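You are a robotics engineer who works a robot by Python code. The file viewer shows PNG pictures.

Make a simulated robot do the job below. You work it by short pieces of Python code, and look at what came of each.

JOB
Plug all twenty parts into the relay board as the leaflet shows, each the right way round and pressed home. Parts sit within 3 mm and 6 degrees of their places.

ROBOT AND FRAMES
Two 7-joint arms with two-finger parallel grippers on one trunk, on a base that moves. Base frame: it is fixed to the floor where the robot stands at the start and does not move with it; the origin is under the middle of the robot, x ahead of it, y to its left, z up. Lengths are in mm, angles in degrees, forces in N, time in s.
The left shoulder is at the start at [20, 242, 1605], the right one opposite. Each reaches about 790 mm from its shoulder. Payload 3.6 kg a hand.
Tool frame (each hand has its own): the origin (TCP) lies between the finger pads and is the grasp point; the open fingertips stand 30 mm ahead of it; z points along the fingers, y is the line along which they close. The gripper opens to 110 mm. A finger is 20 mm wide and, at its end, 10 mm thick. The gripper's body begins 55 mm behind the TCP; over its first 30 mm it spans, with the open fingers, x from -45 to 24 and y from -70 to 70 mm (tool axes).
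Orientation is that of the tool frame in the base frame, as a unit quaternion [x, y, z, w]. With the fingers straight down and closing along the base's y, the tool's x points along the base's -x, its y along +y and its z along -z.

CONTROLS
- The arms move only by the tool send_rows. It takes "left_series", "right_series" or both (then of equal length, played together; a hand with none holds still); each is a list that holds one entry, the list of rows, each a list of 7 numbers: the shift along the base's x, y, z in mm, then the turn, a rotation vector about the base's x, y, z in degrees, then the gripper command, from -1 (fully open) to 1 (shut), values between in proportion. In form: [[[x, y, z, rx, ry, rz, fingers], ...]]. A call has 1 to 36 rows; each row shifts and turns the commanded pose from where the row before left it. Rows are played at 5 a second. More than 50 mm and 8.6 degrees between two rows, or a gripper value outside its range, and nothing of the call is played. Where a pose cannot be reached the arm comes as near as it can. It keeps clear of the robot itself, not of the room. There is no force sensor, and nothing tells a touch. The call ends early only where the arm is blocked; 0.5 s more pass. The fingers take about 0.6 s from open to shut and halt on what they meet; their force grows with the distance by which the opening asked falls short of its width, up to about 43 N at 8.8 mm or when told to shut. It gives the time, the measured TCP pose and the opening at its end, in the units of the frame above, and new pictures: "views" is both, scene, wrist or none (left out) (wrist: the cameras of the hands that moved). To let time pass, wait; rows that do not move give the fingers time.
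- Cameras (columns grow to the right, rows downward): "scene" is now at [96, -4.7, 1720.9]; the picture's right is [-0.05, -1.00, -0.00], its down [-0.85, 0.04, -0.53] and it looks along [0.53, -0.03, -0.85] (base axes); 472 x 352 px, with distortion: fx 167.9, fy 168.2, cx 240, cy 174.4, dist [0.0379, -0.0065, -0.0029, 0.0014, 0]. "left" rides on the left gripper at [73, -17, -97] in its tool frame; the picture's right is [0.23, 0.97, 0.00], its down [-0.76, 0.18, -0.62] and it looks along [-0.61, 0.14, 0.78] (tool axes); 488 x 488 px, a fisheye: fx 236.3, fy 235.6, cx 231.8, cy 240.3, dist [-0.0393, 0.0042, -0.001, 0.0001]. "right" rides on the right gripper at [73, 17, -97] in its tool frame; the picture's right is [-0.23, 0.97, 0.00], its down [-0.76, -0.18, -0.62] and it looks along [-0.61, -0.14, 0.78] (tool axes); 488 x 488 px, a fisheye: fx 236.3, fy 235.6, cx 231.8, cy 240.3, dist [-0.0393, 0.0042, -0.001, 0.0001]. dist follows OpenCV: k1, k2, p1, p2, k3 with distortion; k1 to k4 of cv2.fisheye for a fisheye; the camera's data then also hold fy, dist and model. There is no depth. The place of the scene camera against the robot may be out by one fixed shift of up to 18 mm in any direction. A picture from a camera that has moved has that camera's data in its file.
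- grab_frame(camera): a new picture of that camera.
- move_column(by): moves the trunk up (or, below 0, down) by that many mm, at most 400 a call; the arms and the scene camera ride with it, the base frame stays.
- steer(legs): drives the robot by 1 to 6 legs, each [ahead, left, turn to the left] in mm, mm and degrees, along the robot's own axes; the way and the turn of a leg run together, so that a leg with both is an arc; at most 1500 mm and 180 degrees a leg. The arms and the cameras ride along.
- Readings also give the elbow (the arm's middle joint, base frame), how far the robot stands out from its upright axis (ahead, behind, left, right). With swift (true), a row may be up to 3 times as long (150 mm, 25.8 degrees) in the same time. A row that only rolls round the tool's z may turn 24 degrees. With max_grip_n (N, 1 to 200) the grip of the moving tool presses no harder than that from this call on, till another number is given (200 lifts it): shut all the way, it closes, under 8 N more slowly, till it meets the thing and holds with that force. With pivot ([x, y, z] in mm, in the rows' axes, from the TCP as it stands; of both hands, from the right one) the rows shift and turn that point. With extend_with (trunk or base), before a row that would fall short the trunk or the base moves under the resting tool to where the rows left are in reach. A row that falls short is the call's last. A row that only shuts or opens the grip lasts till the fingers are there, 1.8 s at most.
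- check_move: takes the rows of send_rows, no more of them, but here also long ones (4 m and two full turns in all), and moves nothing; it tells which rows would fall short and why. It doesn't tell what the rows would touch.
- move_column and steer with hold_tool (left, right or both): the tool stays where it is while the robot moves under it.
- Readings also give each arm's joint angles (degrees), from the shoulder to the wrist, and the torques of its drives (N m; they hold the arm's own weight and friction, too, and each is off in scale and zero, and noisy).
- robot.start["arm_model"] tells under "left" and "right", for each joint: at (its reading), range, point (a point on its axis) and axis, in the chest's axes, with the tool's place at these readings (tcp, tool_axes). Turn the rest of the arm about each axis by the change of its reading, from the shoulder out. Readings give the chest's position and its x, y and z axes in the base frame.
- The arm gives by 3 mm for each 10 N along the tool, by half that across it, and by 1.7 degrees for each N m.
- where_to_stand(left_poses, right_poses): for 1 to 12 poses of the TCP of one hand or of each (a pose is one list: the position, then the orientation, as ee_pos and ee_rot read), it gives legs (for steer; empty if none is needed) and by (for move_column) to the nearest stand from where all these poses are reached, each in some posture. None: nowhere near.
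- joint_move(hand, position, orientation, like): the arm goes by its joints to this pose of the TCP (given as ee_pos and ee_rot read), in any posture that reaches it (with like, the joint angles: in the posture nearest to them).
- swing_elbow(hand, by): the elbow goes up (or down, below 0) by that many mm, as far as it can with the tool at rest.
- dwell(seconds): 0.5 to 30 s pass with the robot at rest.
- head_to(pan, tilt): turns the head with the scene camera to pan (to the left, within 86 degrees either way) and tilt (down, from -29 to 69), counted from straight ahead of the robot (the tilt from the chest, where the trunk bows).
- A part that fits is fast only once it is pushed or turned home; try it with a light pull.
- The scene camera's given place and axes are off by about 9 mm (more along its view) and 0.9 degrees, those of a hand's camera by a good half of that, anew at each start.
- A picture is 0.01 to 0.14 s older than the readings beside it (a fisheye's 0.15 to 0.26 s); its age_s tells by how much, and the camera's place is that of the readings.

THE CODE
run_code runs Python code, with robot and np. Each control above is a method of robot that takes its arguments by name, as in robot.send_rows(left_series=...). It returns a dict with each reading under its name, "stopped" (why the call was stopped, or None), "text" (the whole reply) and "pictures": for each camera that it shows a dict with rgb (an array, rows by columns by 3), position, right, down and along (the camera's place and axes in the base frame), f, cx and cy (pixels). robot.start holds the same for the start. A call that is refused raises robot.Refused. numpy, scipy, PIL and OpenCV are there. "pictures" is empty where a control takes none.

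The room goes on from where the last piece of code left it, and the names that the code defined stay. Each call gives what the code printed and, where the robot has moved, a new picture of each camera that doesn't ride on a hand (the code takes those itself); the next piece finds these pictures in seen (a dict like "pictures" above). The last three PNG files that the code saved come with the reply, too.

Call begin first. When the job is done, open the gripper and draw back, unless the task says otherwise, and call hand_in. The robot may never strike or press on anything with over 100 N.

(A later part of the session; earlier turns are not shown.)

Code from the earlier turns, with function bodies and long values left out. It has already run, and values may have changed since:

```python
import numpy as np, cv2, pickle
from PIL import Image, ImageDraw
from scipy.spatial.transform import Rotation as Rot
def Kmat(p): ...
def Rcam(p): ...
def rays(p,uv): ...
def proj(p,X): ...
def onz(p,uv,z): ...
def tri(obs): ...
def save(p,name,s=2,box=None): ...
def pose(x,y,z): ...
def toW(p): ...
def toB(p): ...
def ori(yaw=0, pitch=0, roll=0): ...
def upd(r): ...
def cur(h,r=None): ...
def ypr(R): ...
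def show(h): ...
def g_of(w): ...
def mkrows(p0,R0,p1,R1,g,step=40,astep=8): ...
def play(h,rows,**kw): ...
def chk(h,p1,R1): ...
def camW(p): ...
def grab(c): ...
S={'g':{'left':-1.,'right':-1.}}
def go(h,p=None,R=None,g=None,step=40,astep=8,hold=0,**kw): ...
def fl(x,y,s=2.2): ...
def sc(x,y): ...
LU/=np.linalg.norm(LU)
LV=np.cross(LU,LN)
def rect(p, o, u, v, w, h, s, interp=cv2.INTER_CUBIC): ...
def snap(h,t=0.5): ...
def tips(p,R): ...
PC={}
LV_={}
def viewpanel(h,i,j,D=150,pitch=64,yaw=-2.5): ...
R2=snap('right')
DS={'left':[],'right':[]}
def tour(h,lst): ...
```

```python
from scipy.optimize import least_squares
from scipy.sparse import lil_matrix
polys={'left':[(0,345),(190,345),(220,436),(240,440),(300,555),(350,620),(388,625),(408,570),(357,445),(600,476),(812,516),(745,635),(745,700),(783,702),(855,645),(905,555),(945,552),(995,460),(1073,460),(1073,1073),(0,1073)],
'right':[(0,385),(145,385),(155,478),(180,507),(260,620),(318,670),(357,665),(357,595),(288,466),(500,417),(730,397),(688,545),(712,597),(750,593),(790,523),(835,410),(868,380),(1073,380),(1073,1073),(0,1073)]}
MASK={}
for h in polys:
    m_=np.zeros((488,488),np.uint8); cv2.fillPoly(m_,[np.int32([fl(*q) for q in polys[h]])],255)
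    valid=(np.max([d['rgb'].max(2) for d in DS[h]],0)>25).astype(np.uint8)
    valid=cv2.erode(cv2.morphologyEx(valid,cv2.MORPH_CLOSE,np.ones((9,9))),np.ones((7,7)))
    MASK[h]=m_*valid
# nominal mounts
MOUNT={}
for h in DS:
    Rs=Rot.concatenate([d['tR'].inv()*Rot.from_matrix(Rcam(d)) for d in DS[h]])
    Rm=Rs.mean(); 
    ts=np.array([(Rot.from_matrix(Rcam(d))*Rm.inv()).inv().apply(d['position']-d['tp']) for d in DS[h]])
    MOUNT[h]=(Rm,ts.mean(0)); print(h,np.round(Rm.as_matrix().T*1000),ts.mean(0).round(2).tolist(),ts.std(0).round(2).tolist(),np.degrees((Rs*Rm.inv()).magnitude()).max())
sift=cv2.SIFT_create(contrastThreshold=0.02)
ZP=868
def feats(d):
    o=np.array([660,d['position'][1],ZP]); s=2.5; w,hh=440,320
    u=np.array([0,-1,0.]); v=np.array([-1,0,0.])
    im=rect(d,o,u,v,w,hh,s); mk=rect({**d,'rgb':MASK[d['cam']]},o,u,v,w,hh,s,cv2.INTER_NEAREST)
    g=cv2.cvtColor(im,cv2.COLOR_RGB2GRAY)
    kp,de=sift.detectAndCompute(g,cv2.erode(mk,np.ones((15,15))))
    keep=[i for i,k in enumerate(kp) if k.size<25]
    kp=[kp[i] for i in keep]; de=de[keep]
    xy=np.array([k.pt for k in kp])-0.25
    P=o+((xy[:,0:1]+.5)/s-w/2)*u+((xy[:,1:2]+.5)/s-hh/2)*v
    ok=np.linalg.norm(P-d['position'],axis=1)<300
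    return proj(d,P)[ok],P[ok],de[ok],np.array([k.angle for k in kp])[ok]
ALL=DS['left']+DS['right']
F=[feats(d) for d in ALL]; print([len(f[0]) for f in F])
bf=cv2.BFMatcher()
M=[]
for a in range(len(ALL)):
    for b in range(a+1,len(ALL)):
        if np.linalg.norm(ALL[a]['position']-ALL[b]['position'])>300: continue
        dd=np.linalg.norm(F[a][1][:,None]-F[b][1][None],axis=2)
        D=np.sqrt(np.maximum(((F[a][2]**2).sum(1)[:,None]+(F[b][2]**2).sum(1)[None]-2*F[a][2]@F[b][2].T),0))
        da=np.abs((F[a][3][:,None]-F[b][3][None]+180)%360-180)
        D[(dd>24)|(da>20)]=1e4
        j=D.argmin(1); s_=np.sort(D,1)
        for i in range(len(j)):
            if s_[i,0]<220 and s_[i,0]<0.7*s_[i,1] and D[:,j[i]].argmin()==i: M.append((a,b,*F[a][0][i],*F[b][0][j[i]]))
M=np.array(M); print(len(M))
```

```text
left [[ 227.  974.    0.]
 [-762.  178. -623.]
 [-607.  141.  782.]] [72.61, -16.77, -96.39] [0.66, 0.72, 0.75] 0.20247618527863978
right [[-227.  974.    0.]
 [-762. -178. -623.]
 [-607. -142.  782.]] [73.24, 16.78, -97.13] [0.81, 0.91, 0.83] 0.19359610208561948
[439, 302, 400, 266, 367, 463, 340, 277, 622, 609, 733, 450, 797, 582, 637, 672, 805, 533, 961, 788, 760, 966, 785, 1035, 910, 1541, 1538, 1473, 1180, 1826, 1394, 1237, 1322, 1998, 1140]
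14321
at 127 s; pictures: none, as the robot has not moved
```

```python
NV=len(ALL); hid=np.array([0 if d['cam']=='left' else 1 for d in ALL]); HN=['left','right']
def camrays(d,uv): return rays(d,uv)@Rcam(d)
ia=M[:,0].astype(int); ib=M[:,1].astype(int)
ra=np.zeros((len(M),3)); rb=ra.copy()
for i,d in enumerate(ALL):
    if (ia==i).any(): ra[ia==i]=camrays(d,M[ia==i,2:4])
    if (ib==i).any(): rb[ib==i]=camrays(d,M[ib==i,4:6])
R0s=Rot.from_matrix([Rcam(d) for d in ALL]); p0s=np.array([d['position'] for d in ALL])
def poses(x,pv=True):
    mt=x[:12].reshape(2,6); dv=x[12:].reshape(NV,6) if pv else np.zeros((NV,6))
    R=Rot.from_rotvec(dv[:,3:],degrees=True)*R0s
    p=p0s+dv[:,:3]+R.apply(mt[hid,:3]); R=R*Rot.from_rotvec(mt[hid,3:],degrees=True)
    return p,R.as_matrix()
def epi(x,pv=True,sel=slice(None)):
    p,R=poses(x,pv); a=ia[sel]; b=ib[sel]
    da=np.einsum('nij,nj->ni',R[a],ra[sel]); db=np.einsum('nij,nj->ni',R[b],rb[sel]); t=p[b]-p[a]
    na=np.cross(t,da); nb=np.cross(t,db); e=(na*db).sum(1)
    return 236*e/np.sqrt((na**2).sum(1)+(nb**2).sum(1))
s1=least_squares(lambda x:epi(x,False),np.zeros(12),loss='soft_l1',f_scale=1.); print(s1.x.round(2).tolist(),np.median(np.abs(s1.fun)))
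def res(x):
    e=epi(x); e=np.sign(e)*np.sqrt(np.log1p((e/0.4)**2)); dv=x[12:].reshape(NV,6)
    return np.r_[e*0.5,(dv[:,:3]/0.6).ravel(),(dv[:,3:]/0.1).ravel()]
s2=least_squares(res,np.r_[s1.x,np.zeros(NV*6)],max_nfev=30); x=s2.x
print(x[:12].round(2).tolist(),np.median(np.abs(epi(x))),(np.abs(epi(x))<0.6).mean())
dv=x[12:].reshape(NV,6); print(dv.std(0).round(2).tolist())
# is the TCP reading or the camera reading the noisy one?
tpc=np.array([d['position']-(Rot.from_matrix(Rcam(d))*MOUNT[d['cam']][0].inv()).apply(MOUNT[d['cam']][1]) for d in ALL]); tpr=np.array([d['tp'] for d in ALL])
print('tcp-cam',(tpr-tpc).std(0).round(2).tolist(),'true-tcp',(dv[:,:3]-(tpr-tpc)).std(0).round(2).tolist())
```

```text
[-1.25, 4.85, -2.84, 0.01, 0.42, 0.62, -7.64, -3.38, -8.33, -0.17, -0.32, -0.51] 0.4908779441139555
[-0.35, 4.99, -3.54, -0.08, 0.2, 0.59, -8.73, -3.73, -8.36, -0.16, -0.1, -0.31] 0.12751981602439078 0.8416311710076112
[0.46, 0.41, 0.52, 0.03, 0.04, 0.04]
tcp-cam [0.69, 0.83, 0.79] true-tcp [0.58, 0.6, 0.55]
at 127 s; pictures: none, as the robot has not moved
```

```python
def setcam(d,p,R):
    q=dict(d); q['position']=np.array(p); q['right'],q['down'],q['along']=R[:,0],R[:,1],R[:,2]; return q
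NOM={h:(MOUNT[h][0],np.array([73,-16.9 if h=='left' else 16.9,-96.8])) for h in HN}
def mount_from(x):
    out={}
    for k,h in enumerate(HN):
        Rm,t=NOM[h]; out[h]=(Rm*Rot.from_rotvec(x[6*k+3:6*k+6],degrees=True),t+Rm.apply(x[6*k:6*k+3]))
    return out
TM=mount_from(x); print({h:TM[h][1].round(2).tolist() for h in TM})
def toolcam(h):
    return setcam(DS[h][0],TM[h][1],TM[h][0].as_matrix())
def drawlines(p,lines,name,s=4,box=(0,0,488,488),flip=True):
    im=Image.fromarray(p['rgb']).crop(box); im=im.resize((int(im.width*s),int(im.height*s)),Image.BICUBIC); d=ImageDraw.Draw(im)
    for L,col in lines:
        L=np.array(L,float); Q=np.concatenate([np.linspace(L[i],L[i+1],8) for i in range(len(L)-1)])
        uv=(proj(p,Q)-np.array(box[:2])+.5)*s-.5; d.line([tuple(q) for q in uv],fill=col)
    if flip: im=im.rotate(180)
    if name: im.save(name)
    return im
for h in HN:
    p=toolcam(h); p['rgb']=np.mean([d['rgb'] for d in DS[h]],0).astype(np.uint8); p['rgb']=(255*(p['rgb']/255.)**0.7).astype(np.uint8)
    lines=[]
    for sg in(-1,1):
        lines+=[([[10,sg*55,-30],[10,sg*55,30],[-10,sg*55,30],[-10,sg*55,-30]],'red'),([[10,sg*55,30],[10,sg*65,30],[10,sg*65,0]],'yellow')]
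    drawlines(p,lines,h+'.png',s=3.6,box=(80,160,410,330))
```

```text
{'left': [71.27, -16.85, -102.68], 'right': [82.9, 10.25, -101.02]}
at 127 s; pictures: left.png, right.png
```

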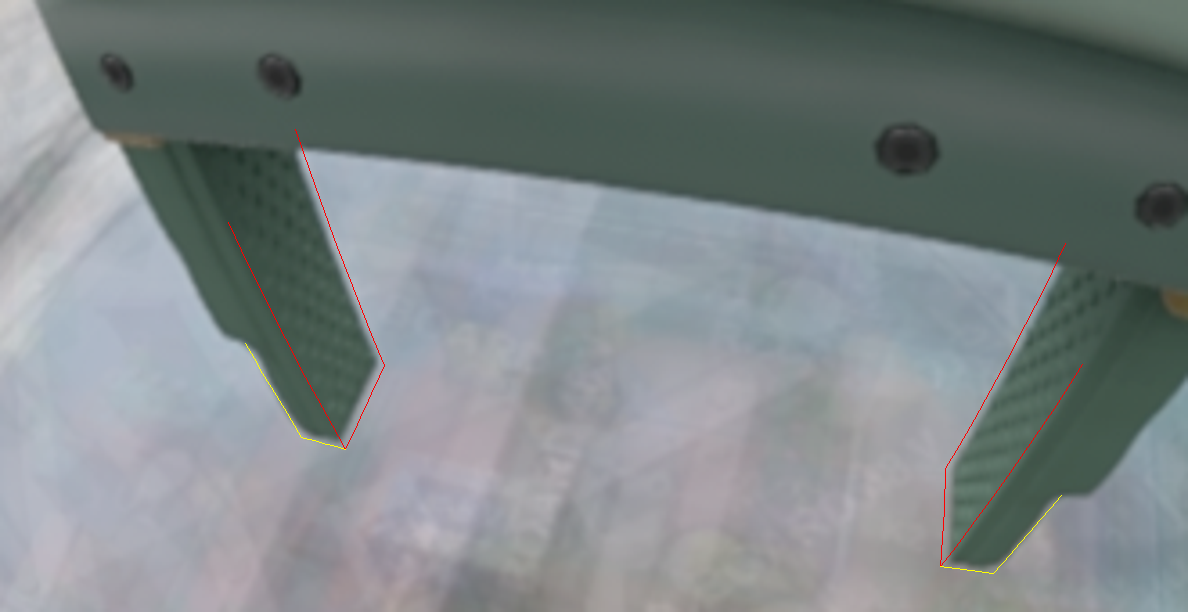

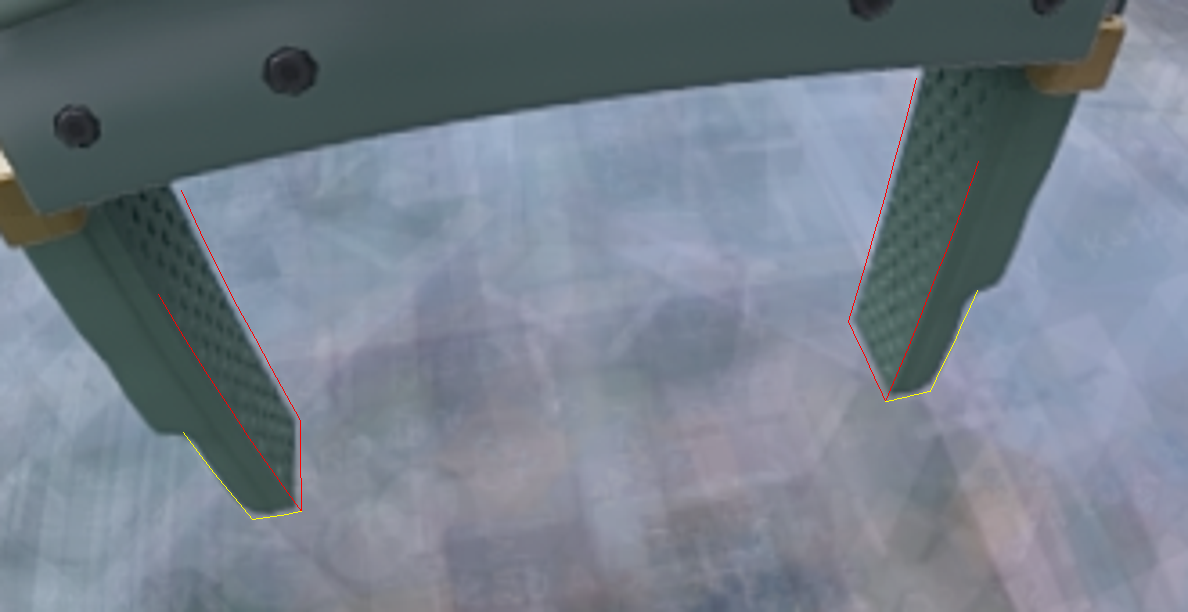

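```python
def res(x):
    e=epi(x); e=np.sign(e)*np.sqrt(np.log1p((e/0.3)**2)); dv=x[12:].reshape(NV,6)
    return np.r_[e*0.5,((dv[:,:3]-(tpr-tpc)/2)/0.4).ravel(),(dv[:,3:]/0.05).ravel()]
x=least_squares(res,x,max_nfev=30).x; XB=x.copy(); TM=mount_from(x); print({h:TM[h][1].round(2).tolist() for h in TM})
pp,RR=poses(x)
V=[setcam(d,pp[i],RR[i]) for i,d in enumerate(ALL)]
e=epi(x); da=np.einsum('nij,nj->ni',RR[ia],ra); db=np.einsum('nij,nj->ni',RR[ib],rb); t=pp[ib]-pp[ia]
cab=(da*db).sum(1); sa=((t*da).sum(1)-cab*(t*db).sum(1))/(1-cab**2); sb=sa*cab-(t*db).sum(1)
X3=(pp[ia]+da*sa[:,None]+pp[ib]+db*sb[:,None])/2
ok=(np.abs(e)<0.4)&(cab<np.cos(np.radians(15))); print(ok.sum())
for name,(y0,y1) in dict(rtray=(-260,-20),boardR=(30,235),boardL=(235,440),ltray=(490,730)).items():
    s=ok&(X3[:,1]>y0)&(X3[:,1]<y1)&(X3[:,0]>530)&(X3[:,0]<800)
    hh,ed=np.histogram(X3[s,2],np.arange(830,920,1.)); print(name,[(ed[i]+.5,hh[i]) for i in range(len(hh)) if hh[i]>max(4,s.sum()/150)])
def ortho(views,o,w,hh,s,maxang=50,maxd=260,med=True):
    u=np.array([0,-1,0.]); v=np.array([-1,0,0.]); ims=[];ws=[]
    xs=(np.arange(int(w*s))+.5)/s-w/2; ys=(np.arange(int(hh*s))+.5)/s-hh/2; X,Y=np.meshgrid(xs,ys)
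    P=np.asarray(o,float)+X[...,None]*u+Y[...,None]*v
    acc=np.zeros(P.shape); wa=np.zeros(P.shape[:2])
    for d in views:
        dd=P-d['position']; r=np.linalg.norm(dd,axis=2); cs=-dd[...,2]/r
        if r.min()>maxd: continue
        mk=rect({**d,'rgb':MASK[d['cam']]},o,u,v,w,hh,s,cv2.INTER_NEAREST)>0
        wt=mk*(r<maxd)*(cs>np.cos(np.radians(maxang)))*(150/r)**6*cs**6
        acc+=rect(d,o,u,v,w,hh,s)*wt[...,None]; wa+=wt
    return np.clip(acc/np.maximum(wa,1e-9)[...,None],0,255).astype(np.uint8)
```

```text
{'left': [71.23, -17.15, -102.99], 'right': [82.76, 10.33, -101.44]}
7729
rtray [(np.float64(860.5), np.int64(6)), (np.float64(861.5), np.int64(10)), (np.float64(862.5), np.int64(5)), (np.float64(863.5), np.int64(8)), (np.float64(864.5), np.int64(6)), (np.float64(875.5), np.int64(46)), (np.float64(876.5), np.int64(78)), (np.float64(877.5), np.int64(10)), (np.float64(882.5), np.int64(5)), (np.float64(883.5), np.int64(14)), (np.float64(884.5), np.int64(22)), (np.float64(885.5), np.int64(12)), (np.float64(896.5), np.int64(40)), (np.float64(897.5), np.int64(77)), (np.float64(898.5), np.int64(8)), (np.float64(900.5), np.int64(5))]
boardR [(np.float64(864.5), np.int64(537)), (np.float64(865.5), np.int64(1888)), (np.float64(866.5), np.int64(196)), (np.float64(879.5), np.int64(36)), (np.float64(880.5), np.int64(123)), (np.float64(881.5), np.int64(769)), (np.float64(882.5), np.int64(271))]
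boardL [(np.float64(863.5), np.int64(21)), (np.float64(864.5), np.int64(385)), (np.float64(865.5), np.int64(1840)), (np.float64(866.5), np.int64(74)), (np.float64(868.5), np.int64(28)), (np.float64(880.5), np.int64(29)), (np.float64(881.5), np.int64(141)), (np.float64(882.5), np.int64(49))]
ltray [(np.float64(862.5), np.int64(5)), (np.float64(874.5), np.int64(10)), (np.float64(875.5), np.int64(78)), (np.float64(876.5), np.int64(191)), (np.float64(877.5), np.int64(22)), (np.float64(882.5), np.int64(10)), (np.float64(883.5), np.int64(26)), (np.float64(884.5), np.int64(100)), (np.float64(885.5), np.int64(37)), (np.float64(896.5), np.int64(22)), (np.float64(897.5), np.int64(89)), (np.float64(898.5), np.int64(20)), (np.float64(902.5), np.int64(5))]
at 127 s; pictures: none, as the robot has not moved
```

```python
def gridim(a,o,w,hh,s,step=20,name=None):
    im=Image.fromarray(a); d=ImageDraw.Draw(im)
    for y in np.arange(np.ceil((o[1]-w/2)/step)*step,o[1]+w/2,step):
        X=(o[1]-y+w/2)*s-.5; d.line([(X,0),(X,8)],fill='yellow'); d.text((X-8,9),str(int(y)),fill='yellow')
    for xx in np.arange(np.ceil((o[0]-hh/2)/step)*step,o[0]+hh/2,step):
        Y=(o[0]-xx+hh/2)*s-.5; d.line([(0,Y),(8,Y)],fill='yellow'); d.text((10,Y-5),str(int(xx)),fill='yellow')
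    if name: im.save(name)
    return im
ZS=881.5
for k,yc in enumerate([345,125]):
    o=[665,yc,ZS]; gridim(ortho(V,o,250,270,4),o,250,270,4,name=f'p{k}.png')
```

```text
at 127 s; pictures: p0.png, p1.png
```

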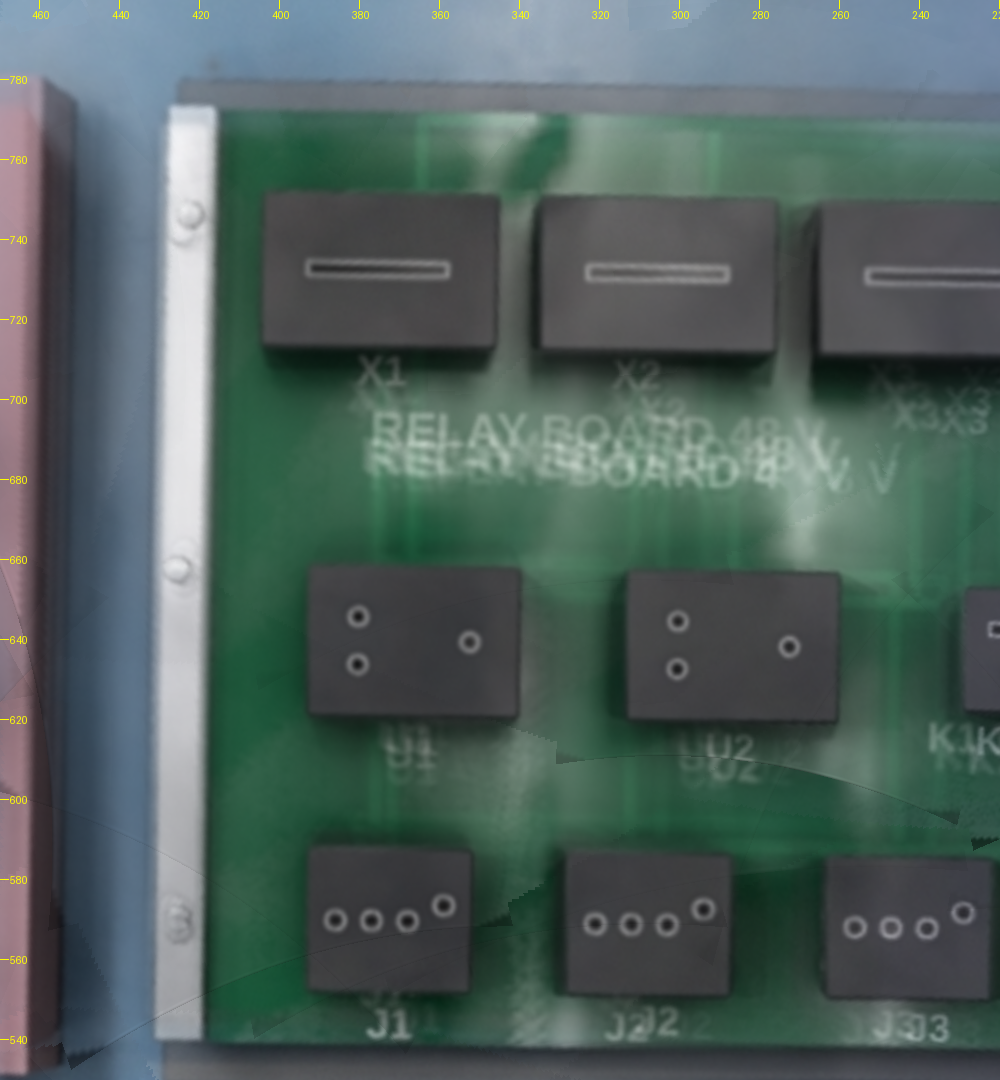

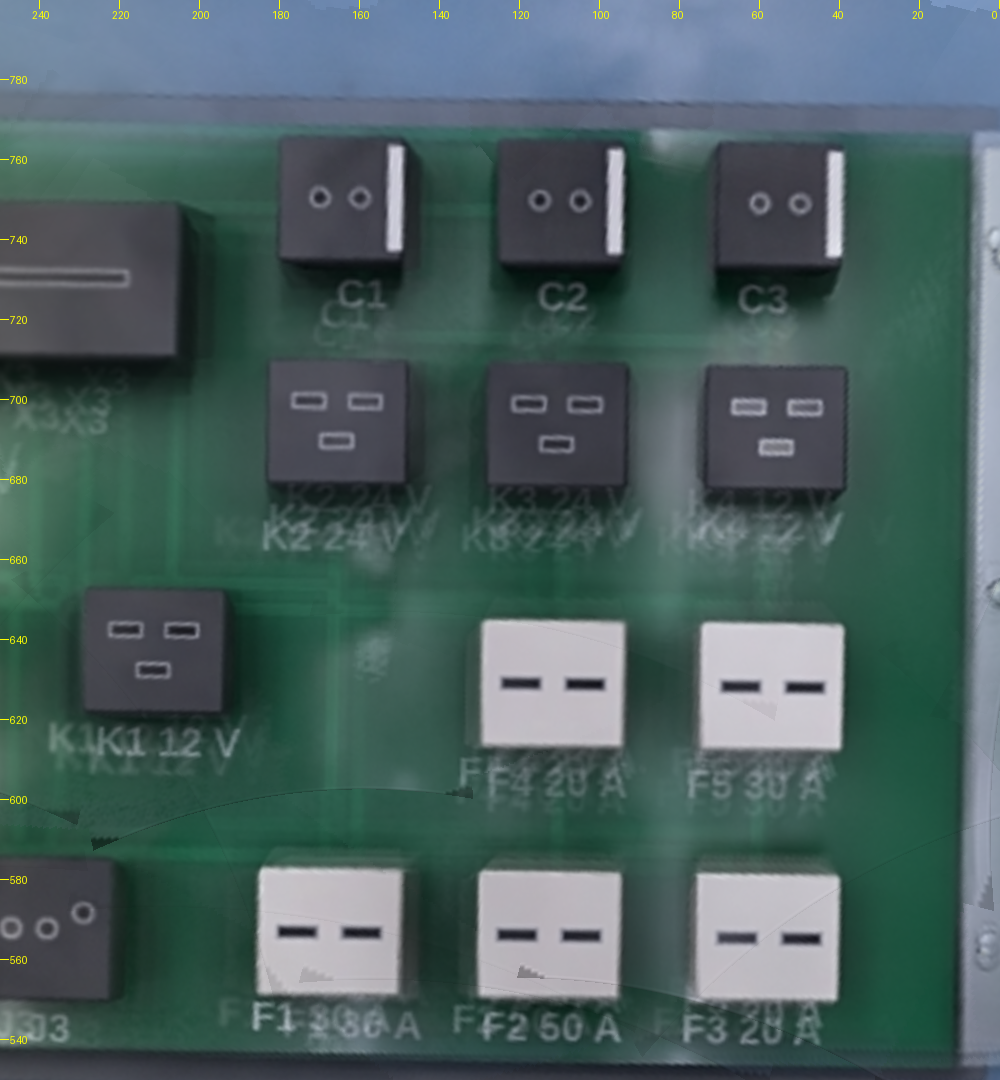

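```python
SOCK=dict(X1=(732.5,375.4),X2=(731.5,305.4),X3=(730.5,235.5),U1=(639.6,366.4),U2=(638.5,286.5),J1=(569.9,372.6),J2=(568.9,307.6),J3=(568.0,242.6),
C1=(750.6,164.9),C2=(749.8,109.9),C3=(749.1,54.9),K1=(637.5,211.6),K2=(694.6,165.7),K3=(693.9,110.7),K4=(693.1,55.8),F1=(566.8,167.6),F2=(566.0,112.6),F3=(565.2,57.6),F4=(629.0,111.6),F5=(628.1,56.7))
BY=-0.83
for (y0,y1) in [(-260,-20),(490,730)]:
    s=ok&(X3[:,1]>y0)&(X3[:,1]<y1)&(X3[:,0]>530)&(X3[:,0]<800)&(X3[:,2]>870)
    Q=X3[s]; from scipy.cluster.hierarchy import fclusterdata
    cl=fclusterdata(Q*[1,1,4],12,criterion='distance')
    for k in np.unique(cl):
        if (cl==k).sum()>=3: print((cl==k).sum(),np.median(Q[cl==k],0))
for k,yc in enumerate([595,-130]):
    o=[655,yc,880]; gridim(ortho(V,o,250,270,4),o,250,270,4,name=f'p{k}.png')
```

```text
134 [ 617.8 -158.7  876.2]
7 [ 551.7 -233.6  884.8]
43 [ 552.3 -162.   884.4]
3 [ 751.3 -115.9  878.4]
59 [ 682.9 -164.8  897.3]
70 [683.5 -86.3 897.2]
4 [618.6 -99.  901.5]
3 [ 611.1 -247.6  900.7]
3 [ 619.8 -229.2  899.8]
79 [694.3 661.8 897.3]
55 [691.9 513.2 897.7]
10 [699.3 576.2 902.1]
28 [564.9 662.5 884.7]
36 [564.5 515.1 884.7]
3 [571.5 587.5 884.1]
302 [629.7 663.3 876.3]
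92 [628.7 586.6 884.6]
19 [630.3 515.  883.5]
at 127 s; pictures: p0.png, p1.png
```

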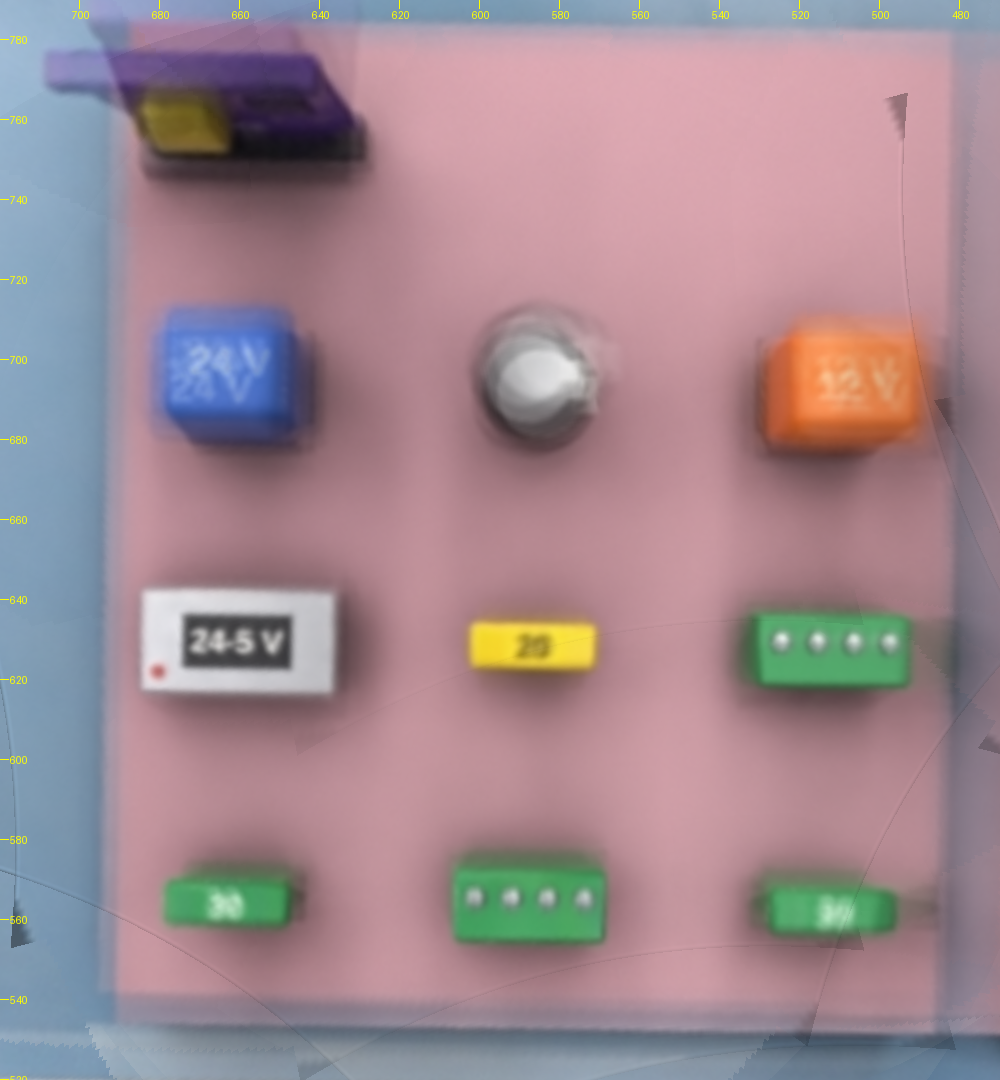

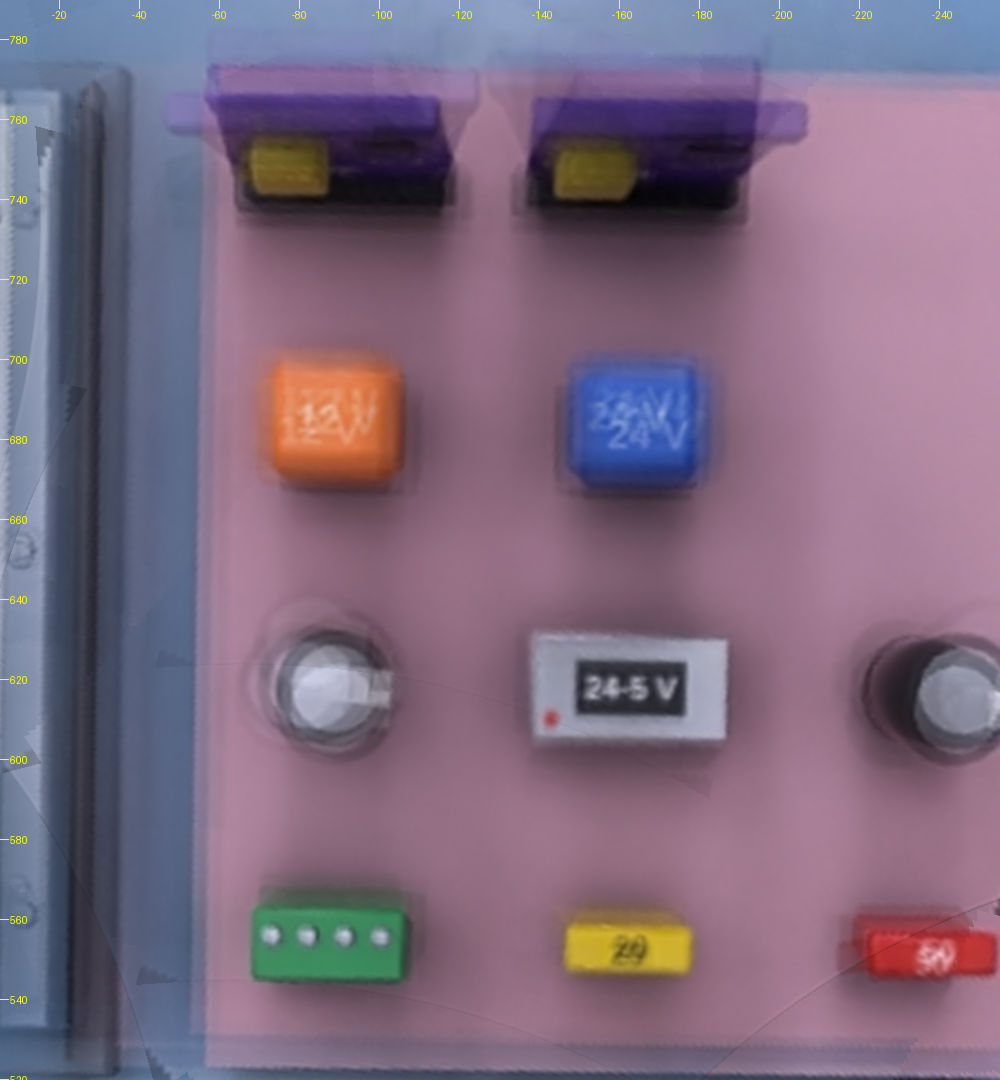

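```python
PART=dict(Lcard=(759,662,'card'),Lblue=(694,662,'relay'),Lcap=(693,587,'cap'),Lor=(692,513,'relay'),Lmod=(630,662.5,'mod'),Lyel=(628.7,587.5,'fuse'),Lt1=(627.5,513,'term'),Lg1=(564.9,663,'fuse'),Lt2=(564,588,'term'),Lg2=(563,514,'fuse'),
Rcard1=(749,-87,'card'),Rcard2=(748,-162,'card'),Ror=(683.5,-86.5,'relay'),Rblue=(683,-162,'relay'),Rcap1=(618.5,-87,'cap'),Rmod=(617.8,-162,'mod'),Rcap2=(617,-237,'cap'),Rt=(553.5,-87.5,'term'),Ryel=(552.3,-162.5,'fuse'),Rred=(551.7,-237,'fuse'))
TOP=dict(card=906,relay=897.3,cap=901.5,mod=876.3,fuse=884.5,term=882)
def tile(ims,n):
    w,hh=ims[0].size; T=Image.new('RGB',(w*n,hh*((len(ims)+n-1)//n)))
    for i,im in enumerate(ims): T.paste(im,((i%n)*w,(i//n)*hh))
    return T
def partim(k,views=None,s=5,w=60,hh=44,z=None):
    x_,y_,t=PART[k]; o=[x_,y_,z or TOP[t]]
    im=Image.fromarray(ortho(views or V,o,w,hh,s,maxang=55)); d=ImageDraw.Draw(im)
    cx,cy=w*s/2-.5,hh*s/2-.5
    d.line([(cx-6,cy),(cx+6,cy)],fill='cyan'); d.line([(cx,cy-6),(cx,cy+6)],fill='cyan'); d.text((2,2),k,fill='yellow')
    return im
ks=list(PART); tile([partim(k) for k in ks[:10]],4).save('p0.png'); tile([partim(k) for k in ks[10:]],4).save('p1.png')
tile([partim(k,z=z) for k in ['Lcard','Rcard1','Rcard2'] for z in (900,903,906,909)],4).save('p2.png')
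```

```text
at 127 s; pictures: p0.png, p1.png, p2.png
```

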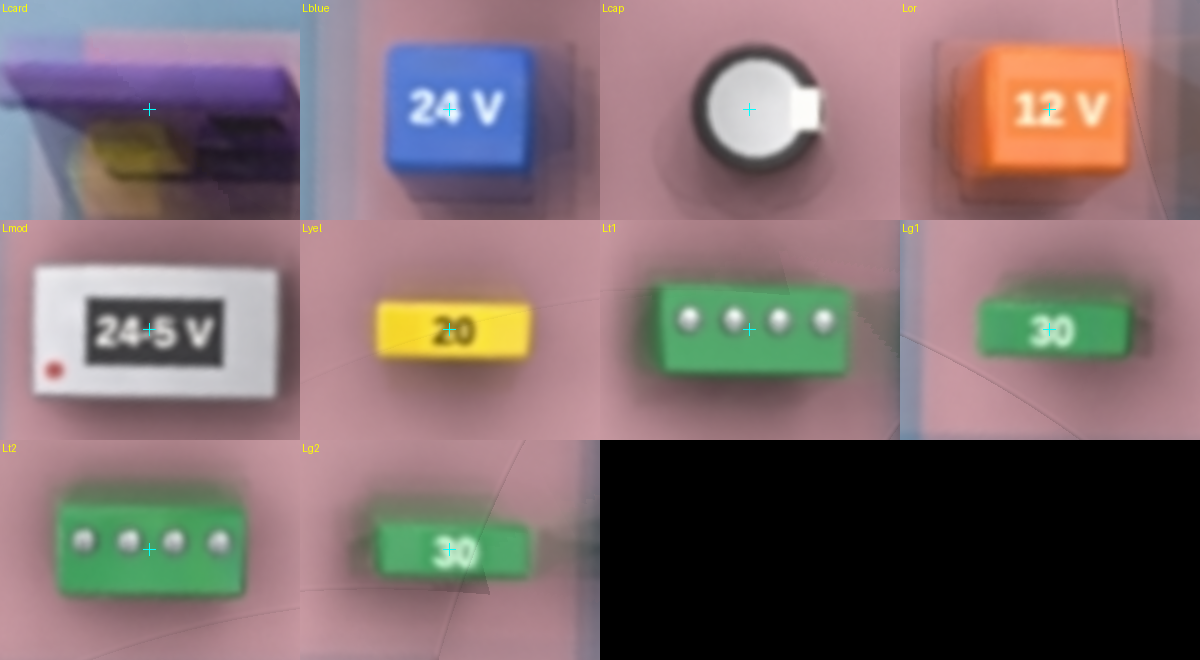

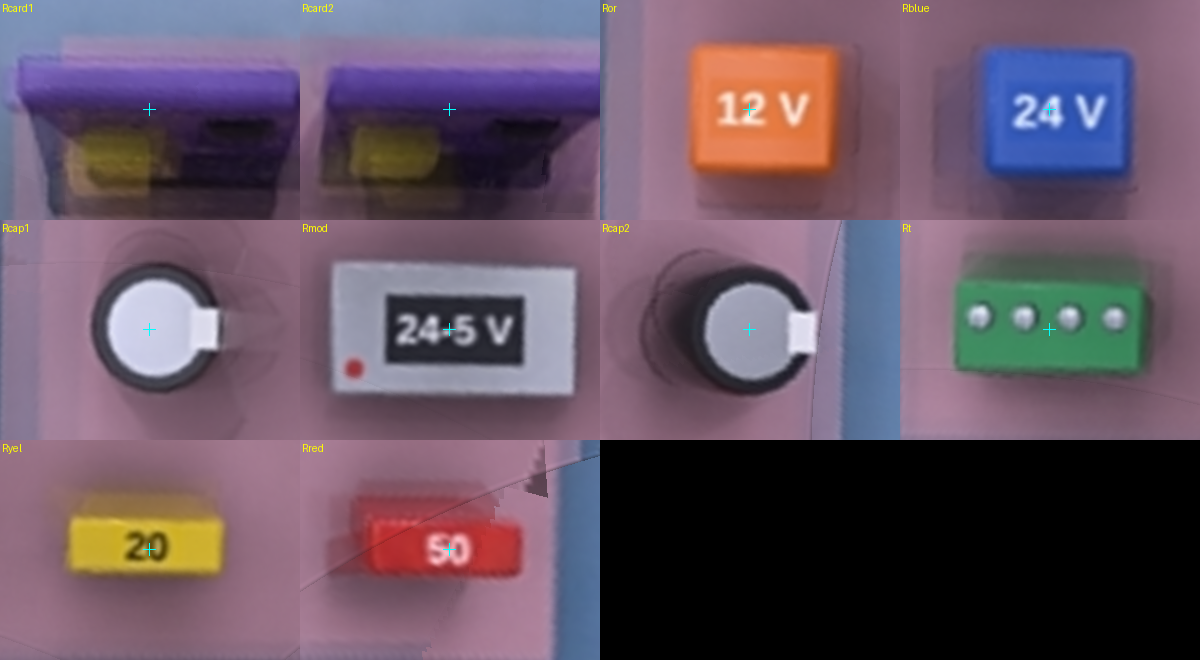

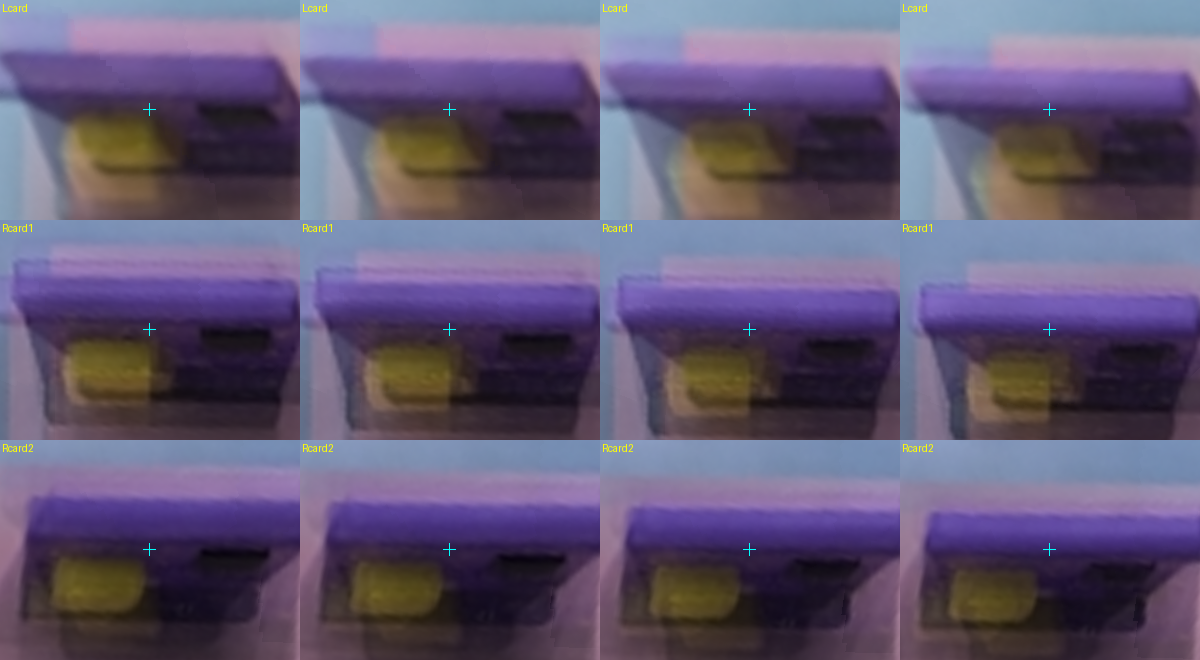

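```python
PART=dict(Lcard=(758.8,659.4,'card'),Lblue=(694.2,660.3,'relay'),Lcap=(693.2,585.6,'cap'),Lor=(692.1,510.7,'relay'),Lmod=(629.6,661.2,'mod'),Lyel=(628.6,586.6,'fuse'),Lt1=(627.5,511.8,'term'),Lg1=(565.0,662.1,'fuse'),Lt2=(563.9,587.6,'term'),Lg2=(562.9,512.9,'fuse'),
Rcard1=(748.3,-90.1,'card'),Rcard2=(747.3,-164.9,'card'),Ror=(683.6,-89.2,'relay'),Rblue=(682.6,-163.9,'relay'),Rcap1=(618.8,-88.2,'cap'),Rmod=(617.9,-162.9,'mod'),Rcap2=(616.8,-237.4,'cap'),Rt=(553.9,-87.0,'term'),Ryel=(553.0,-161.8,'fuse'),Rred=(551.9,-236.4,'fuse'))
# map: per stored feature its 3D point
MP=[];MD=[];MA=[]
for a in range(NV):
    uvs=np.r_[M[ok&(ia==a),2:4],M[ok&(ib==a),4:6]]; xs=np.r_[X3[ok&(ia==a)],X3[ok&(ib==a)]]
    for i,uv in enumerate(F[a][0]):
        s=np.abs(uvs-uv).sum(1)<1e-6
        if s.sum()>=2:
            q=np.median(xs[s],0)
            if np.median(np.linalg.norm(xs[s]-q,axis=1))<0.6: MP.append(q); MD.append(F[a][2][i]); MA.append(F[a][3][i])
MP=np.array(MP);MD=np.array(MD);MA=np.array(MA); print(len(MP))
h5=r'''
def truecam(p):
    # tool pose from both readings, camera from the calibrated mount
    h=p['cam']; Rm,t=NOM[h]
    Rt=Rot.from_matrix(Rcam(p))*Rm.inv(); tp=((p['position']-Rt.apply(t))+p['tp'])/2
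    return withtool(p,tp,Rt)
def withtool(p,tp,Rt):
    h=p['cam']; q=setcam(p,tp+Rt.apply(TM[h][1]),(Rt*TM[h][0]).as_matrix()); q['T']=np.array(tp); q['R']=Rt; return q
def feats2(d):
    o=np.array([660,d['position'][1],ZP]); s=2.5; w,hh=440,320
    u=np.array([0,-1,0.]); v=np.array([-1,0,0.])
    im=rect(d,o,u,v,w,hh,s); g=cv2.cvtColor(im,cv2.COLOR_RGB2GRAY)
    kp,de=sift.detectAndCompute(g,None)
    xy=np.array([k.pt for k in kp])-0.25
    P=o+((xy[:,0:1]+.5)/s-w/2)*u+((xy[:,1:2]+.5)/s-hh/2)*v
    ok=(np.linalg.norm(P-d['position'],axis=1)<300)&(np.array([k.size for k in kp])<25)
    return proj(d,P)[ok],de[ok],np.array([k.angle for k in kp])[ok]
def locate(p,sel=None,verbose=False,rad=5):
    q=truecam(p); uv,de,an=feats2(q)
    idx=np.where((np.linalg.norm(MP-q['position'],axis=1)<300)&MOK&(True if sel is None else sel))[0]
    pu=proj(q,MP[idx]); dd=np.linalg.norm(uv[:,None]-pu[None],axis=2)
    D=np.sqrt(np.maximum((de**2).sum(1)[:,None]+(MD[idx]**2).sum(1)[None]-2*de@MD[idx].T,0))
    D[(dd>rad)|(np.abs((an[:,None]-MA[idx][None]+180)%360-180)>20)]=1e4
    j=D.argmin(1); g=D.min(1)<230; U=uv[g]; X=MP[idx][j[g]]
    q['n']=0; q['T0']=q['T']
    if len(U)<6: return q
    def f(x):
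        c=withtool(q,q['T']+x[:3],Rot.from_rotvec(x[3:],degrees=True)*q['R'])
        e=(proj(c,X)-U); n=np.linalg.norm(e,axis=1)[:,None]+1e-9
        return np.r_[(e/n*np.sqrt(np.log1p((n/0.5)**2))).ravel(),x[:3]/0.6,x[3:]/0.05]
    x=least_squares(f,np.zeros(6)).x
    c=withtool(q,q['T']+x[:3],Rot.from_rotvec(x[3:],degrees=True)*q['R'])
    e=np.linalg.norm(proj(c,X)-U,axis=1); c['n']=int((e<0.8).sum()); c['T0']=q['T']
    if verbose: print('loc',c['n'],'/',len(U),'shift',x.round(2).tolist(),'T',c['T'].round(2).tolist(),'ypr',ypr(c['R']).round(2).tolist())
    return c
def look(h,t=0.5,verbose=True,**kw):
    p=snap(h,t) if t else grab(h); c=locate(p,verbose=verbose,**kw); S['last']=c; return c
'''
exec(h5); MOK=np.ones(len(MP),bool)
for i in [1,2,9,10,19,27,28]:
    c=locate(ALL[i],verbose=True); print('   vs BA',(c['position']-V[i]['position']).round(2).tolist())
TOP['card']=917
tile([partim(k,z=z) for k in ['Lcard','Rcard1','Rcard2'] for z in (912,915,918,921)],4).save('p2.png')
```

```text
4485
loc 59 / 59 shift [-0.02, 0.28, 0.12, 0.0, -0.0, 0.01] T [621.4, 611.62, 964.98] ypr [-0.02, -0.14, 0.02]
   vs BA [0.01, 0.03, -0.01]
loc 82 / 89 shift [0.66, 0.39, -0.09, 0.01, -0.0, -0.05] T [698.9, 609.91, 974.34] ypr [0.01, -0.11, 0.33]
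   vs BA [0.08, 0.08, -0.07]
loc 120 / 122 shift [0.65, 0.26, -0.22, 0.01, -0.0, 0.0] T [621.01, 381.1, 943.47] ypr [0.16, -0.28, 0.08]
   vs BA [0.05, -0.02, -0.0]
loc 213 / 219 shift [0.28, -0.23, 0.21, 0.02, -0.0, -0.04] T [702.0, 380.87, 944.94] ypr [0.23, 0.19, 0.08]
   vs BA [-0.02, -0.08, 0.08]
loc 46 / 52 shift [0.06, 0.07, 0.13, 0.01, -0.0, -0.01] T [620.13, -138.66, 963.57] ypr [-0.07, -0.05, -0.14]
   vs BA [0.07, 0.03, -0.02]
loc 382 / 395 shift [0.78, 0.3, 0.01, -0.02, -0.0, 0.05] T [699.71, 89.77, 946.53] ypr [-0.09, 0.06, 0.07]
   vs BA [0.06, 0.05, 0.05]
loc 174 / 175 shift [0.42, 0.28, -0.39, 0.01, -0.0, -0.06] T [791.59, 89.2, 945.07] ypr [0.44, 0.09, -0.02]
   vs BA [0.07, 0.04, -0.02]
at 127 s; pictures: p2.png
```

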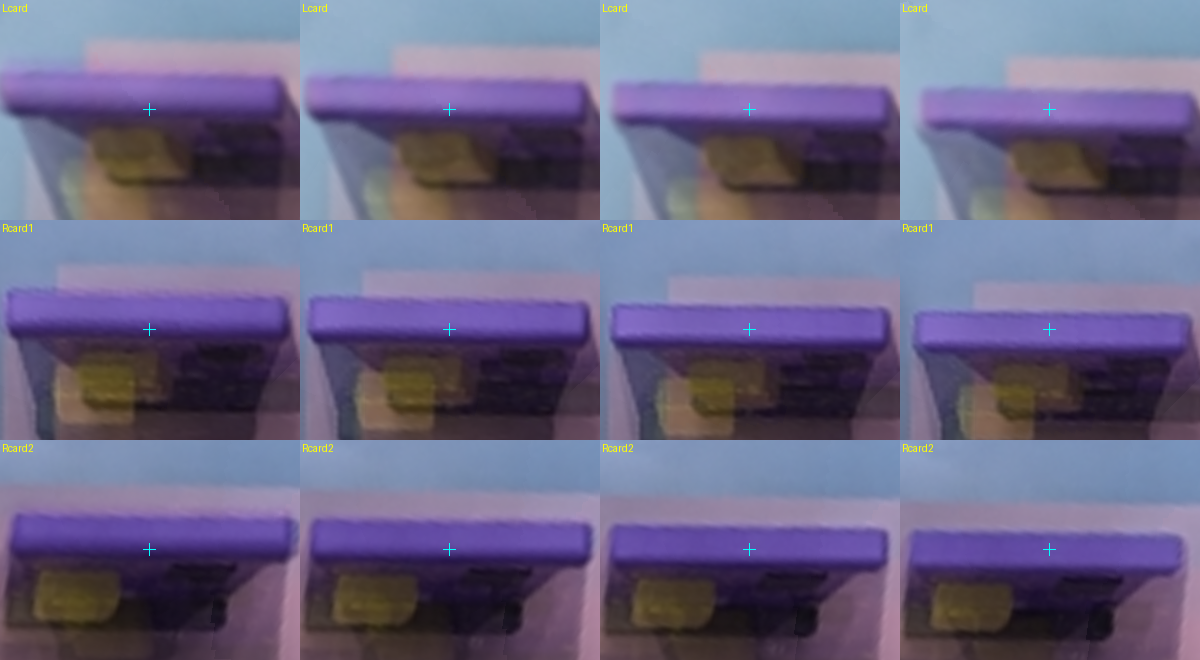

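```python
TOP['card']=918
SIZE=dict(card=(7.5,55),relay=(26,29),cap=(26,26),mod=(26,48.6),fuse=(11,31),term=(18,38))
def box(c,sz,z0,z1,yaw=BY,col='cyan'):
    Rz=Rot.from_euler('z',yaw,degrees=True)
    q=Rz.apply([[a*sz[0]/2,b*sz[1]/2,0] for a,b in [(1,1),(1,-1),(-1,-1),(-1,1),(1,1)]])+[c[0],c[1],0]
    return [(q+[0,0,z0],col),(q+[0,0,z1],col)]+[([a+[0,0,z0],a+[0,0,z1]],col) for a in q[:4]]
def zoom(p,X,lines=[],r=60,s=5,name=None):
    u=proj(p,X)[0]; b=(int(u[0]-r),int(u[1]-r),int(u[0]-r)+2*r,int(u[1]-r)+2*r)
    return drawlines(p,lines,name,s=s,box=b)
ims=[]
for vi,k in [(1,'Lt1'),(1,'Lmod'),(1,'Lor'),(19,'Rblue'),(19,'Rmod'),(19,'Rcard1')]:
    x_,y_,t=PART[k]; ims.append(zoom(V[vi],[x_,y_,(TOP[t]+861)/2],box((x_,y_),SIZE[t],861,TOP[t]),r=40))
tile(ims,3).save('p0.png')
def rel(h,d,rv=(0,0,0),n=1,hold=0,g=None,**kw):
    if g is not None: S['g'][h]=g
    rows=[[*map(float,toB(np.array(d,float))/n),*map(float,toB(np.array(rv,float))/n),float(S['g'][h])]]*n+[[0,0,0,0,0,0,float(S['g'][h])]]*hold
    return play(h,rows,**kw)
go('left',[640,380,935],ori(BY)); c0=look('left')
for d in [(1,0,0),(0,1,0),(0,0,-1),(-.5,-.5,0),(0,0,0),(0,0,-10),(0,0,10),(0.3,0,0)]:
    rel('left',d); c1=look('left',verbose=False); print(d,(c1['T']-c0['T']).round(2).tolist(),(ypr(c1['R'])-ypr(c0['R'])).round(2).tolist(),c1['n'],(c1['tp']-c1['T']).round(2).tolist()); c0=c1
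```

```text
loc 112 / 118 shift [0.68, 0.2, -0.15, 0.01, 0.02, 0.03] T [639.23, 379.87, 933.54] ypr [-0.79, 0.08, 0.15]
(1, 0, 0) [0.26, -0.16, -0.42] [-0.01, 0.03, -0.0] 125 [-0.44, -0.47, 0.08]
(0, 1, 0) [0.47, 0.82, -0.37] [0.03, -0.07, 0.09] 114 [0.04, -0.34, 0.65]
(0, 0, -1) [-0.37, 0.39, -1.02] [0.03, 0.08, -0.03] 134 [-1.2, -0.95, 0.58]
(-0.5, -0.5, 0) [0.04, -0.15, 0.13] [-0.01, 0.01, -0.01] 112 [-1.15, -0.77, 0.55]
(0, 0, 0) [0.0, 0.04, -0.03] [-0.0, -0.01, -0.0] 115 [-1.16, -0.81, 0.57]
(0, 0, -10) [-0.02, -0.32, -10.25] [-0.06, -0.09, 0.06] 117 [-0.6, -0.21, -0.78]
(0, 0, 10) [-0.75, 0.35, 9.9] [0.02, -0.0, -0.04] 122 [-0.2, 0.49, 0.42]
(0.3, 0, 0) [-0.02, -0.12, -0.05] [-0.01, -0.01, -0.01] 123 [-0.24, 0.48, 0.47]
at 136 s; pictures: scene, p0.png
```

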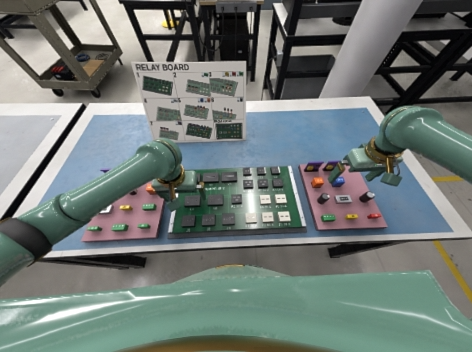

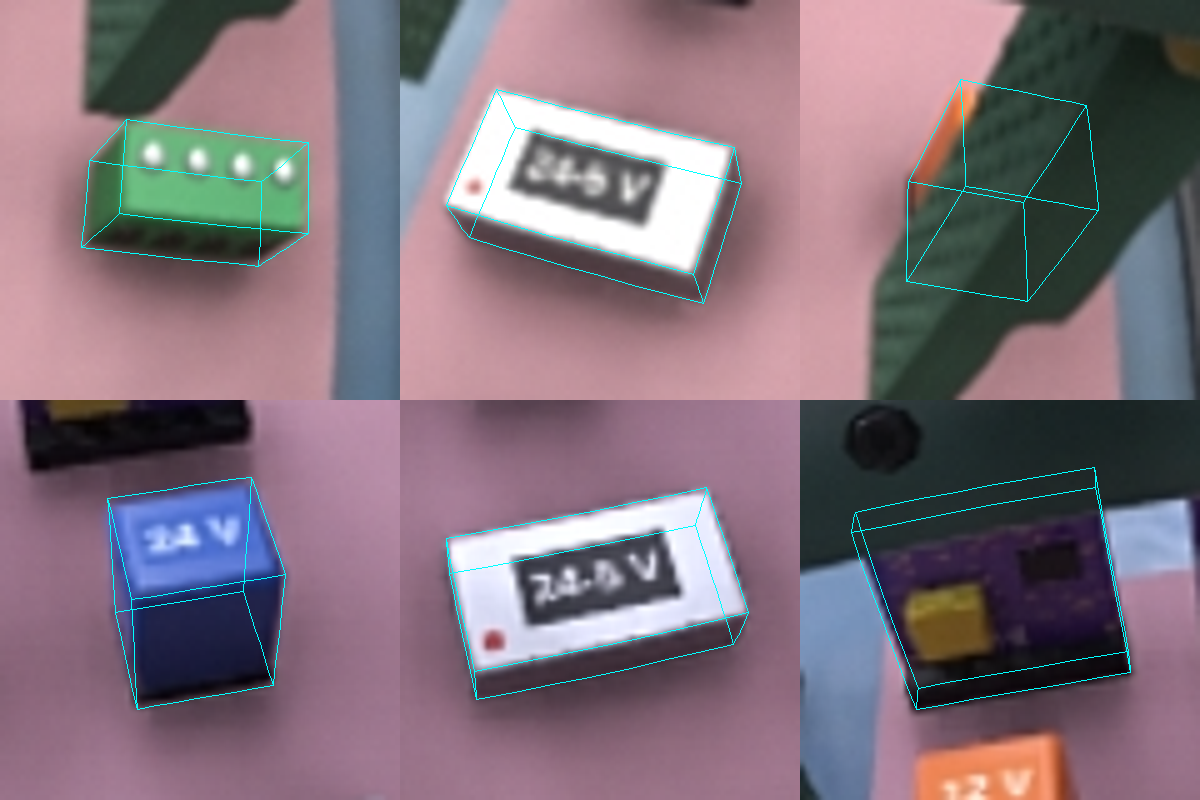

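```python
ZT=861.5
h6=r'''
def servo(h,T,R,tol=0.4,atol=0.3,it=3,c=None,verbose=True,zw=0.6):
    T=np.array(T,float)
    for i in range(it+1):
        if c is None: c=look(h,verbose=False)
        d=T-c['T']; rv=(R*c['R'].inv()).as_rotvec(degrees=True)
        if verbose: print('  servo',i,'err',d.round(2).tolist(),rv.round(2).tolist(),'n',c['n'])
        if (np.linalg.norm(d*[1,1,zw])<tol and np.linalg.norm(rv)<atol) or i==it: return c
        rel(h,d,rv,n=int(max(1,np.ceil(np.linalg.norm(d)/20),np.ceil(np.linalg.norm(rv)/5)))); c=None
def pbox(k):
    x_,y_,t=PART[k]; return box((x_,y_),SIZE[t],ZT,TOP[t])
def fingers(c,w=None,col='red'):
    w=(w or c['w'])/2; L=[]
    for sg in (-1,1):
        L.append((c['T']+c['R'].apply([[10,sg*w,0],[10,sg*w,30],[-10,sg*w,30],[-10,sg*w,0]]),col))
    return L
'''
exec(h6)
k='Lt1'; x_,y_,t=PART[k]; R=ori(BY)
go('left',[x_,y_,950],R,g=g_of(52)); go('left',[x_,y_,920],R); c=servo('left',[x_,y_,920],R)
rel('left',np.array([x_,y_,896])-c['T'],n=2); c=servo('left',[x_,y_,896],R,it=2); show('left')
zoom(c,[x_,y_,875],pbox(k)+fingers(c),r=90,name='p0.png')
```

```text
servo 0 err [-0.51, -1.42, 1.31] [-0.08, 0.05, 0.03] n 64
  servo 1 err [0.4, -0.39, 0.61] [-0.1, 0.06, 0.03] n 64
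  servo 2 err [-0.8, 0.53, -0.06] [-0.05, 0.13, 0.05] n 63
  servo 3 err [0.55, -0.42, -0.26] [-0.09, 0.16, 0.07] n 70
  servo 0 err [0.35, 0.86, 0.34] [-0.05, 0.17, 0.05] n 44
  servo 1 err [-0.38, -0.56, -0.18] [0.19, -0.16, 0.02] n 53
  servo 2 err [-0.78, -0.45, 0.27] [0.19, -0.17, 0.02] n 49
left W [627.  511.9 895.9] ypr [-0.8 -0.2 -0.3] w 52.2 q [22.5, 49.7, -42.9, 113.2, 84.3, -110.0, 79.7] t 144.7 stop None
at 145 s; pictures: scene, p0.png
```

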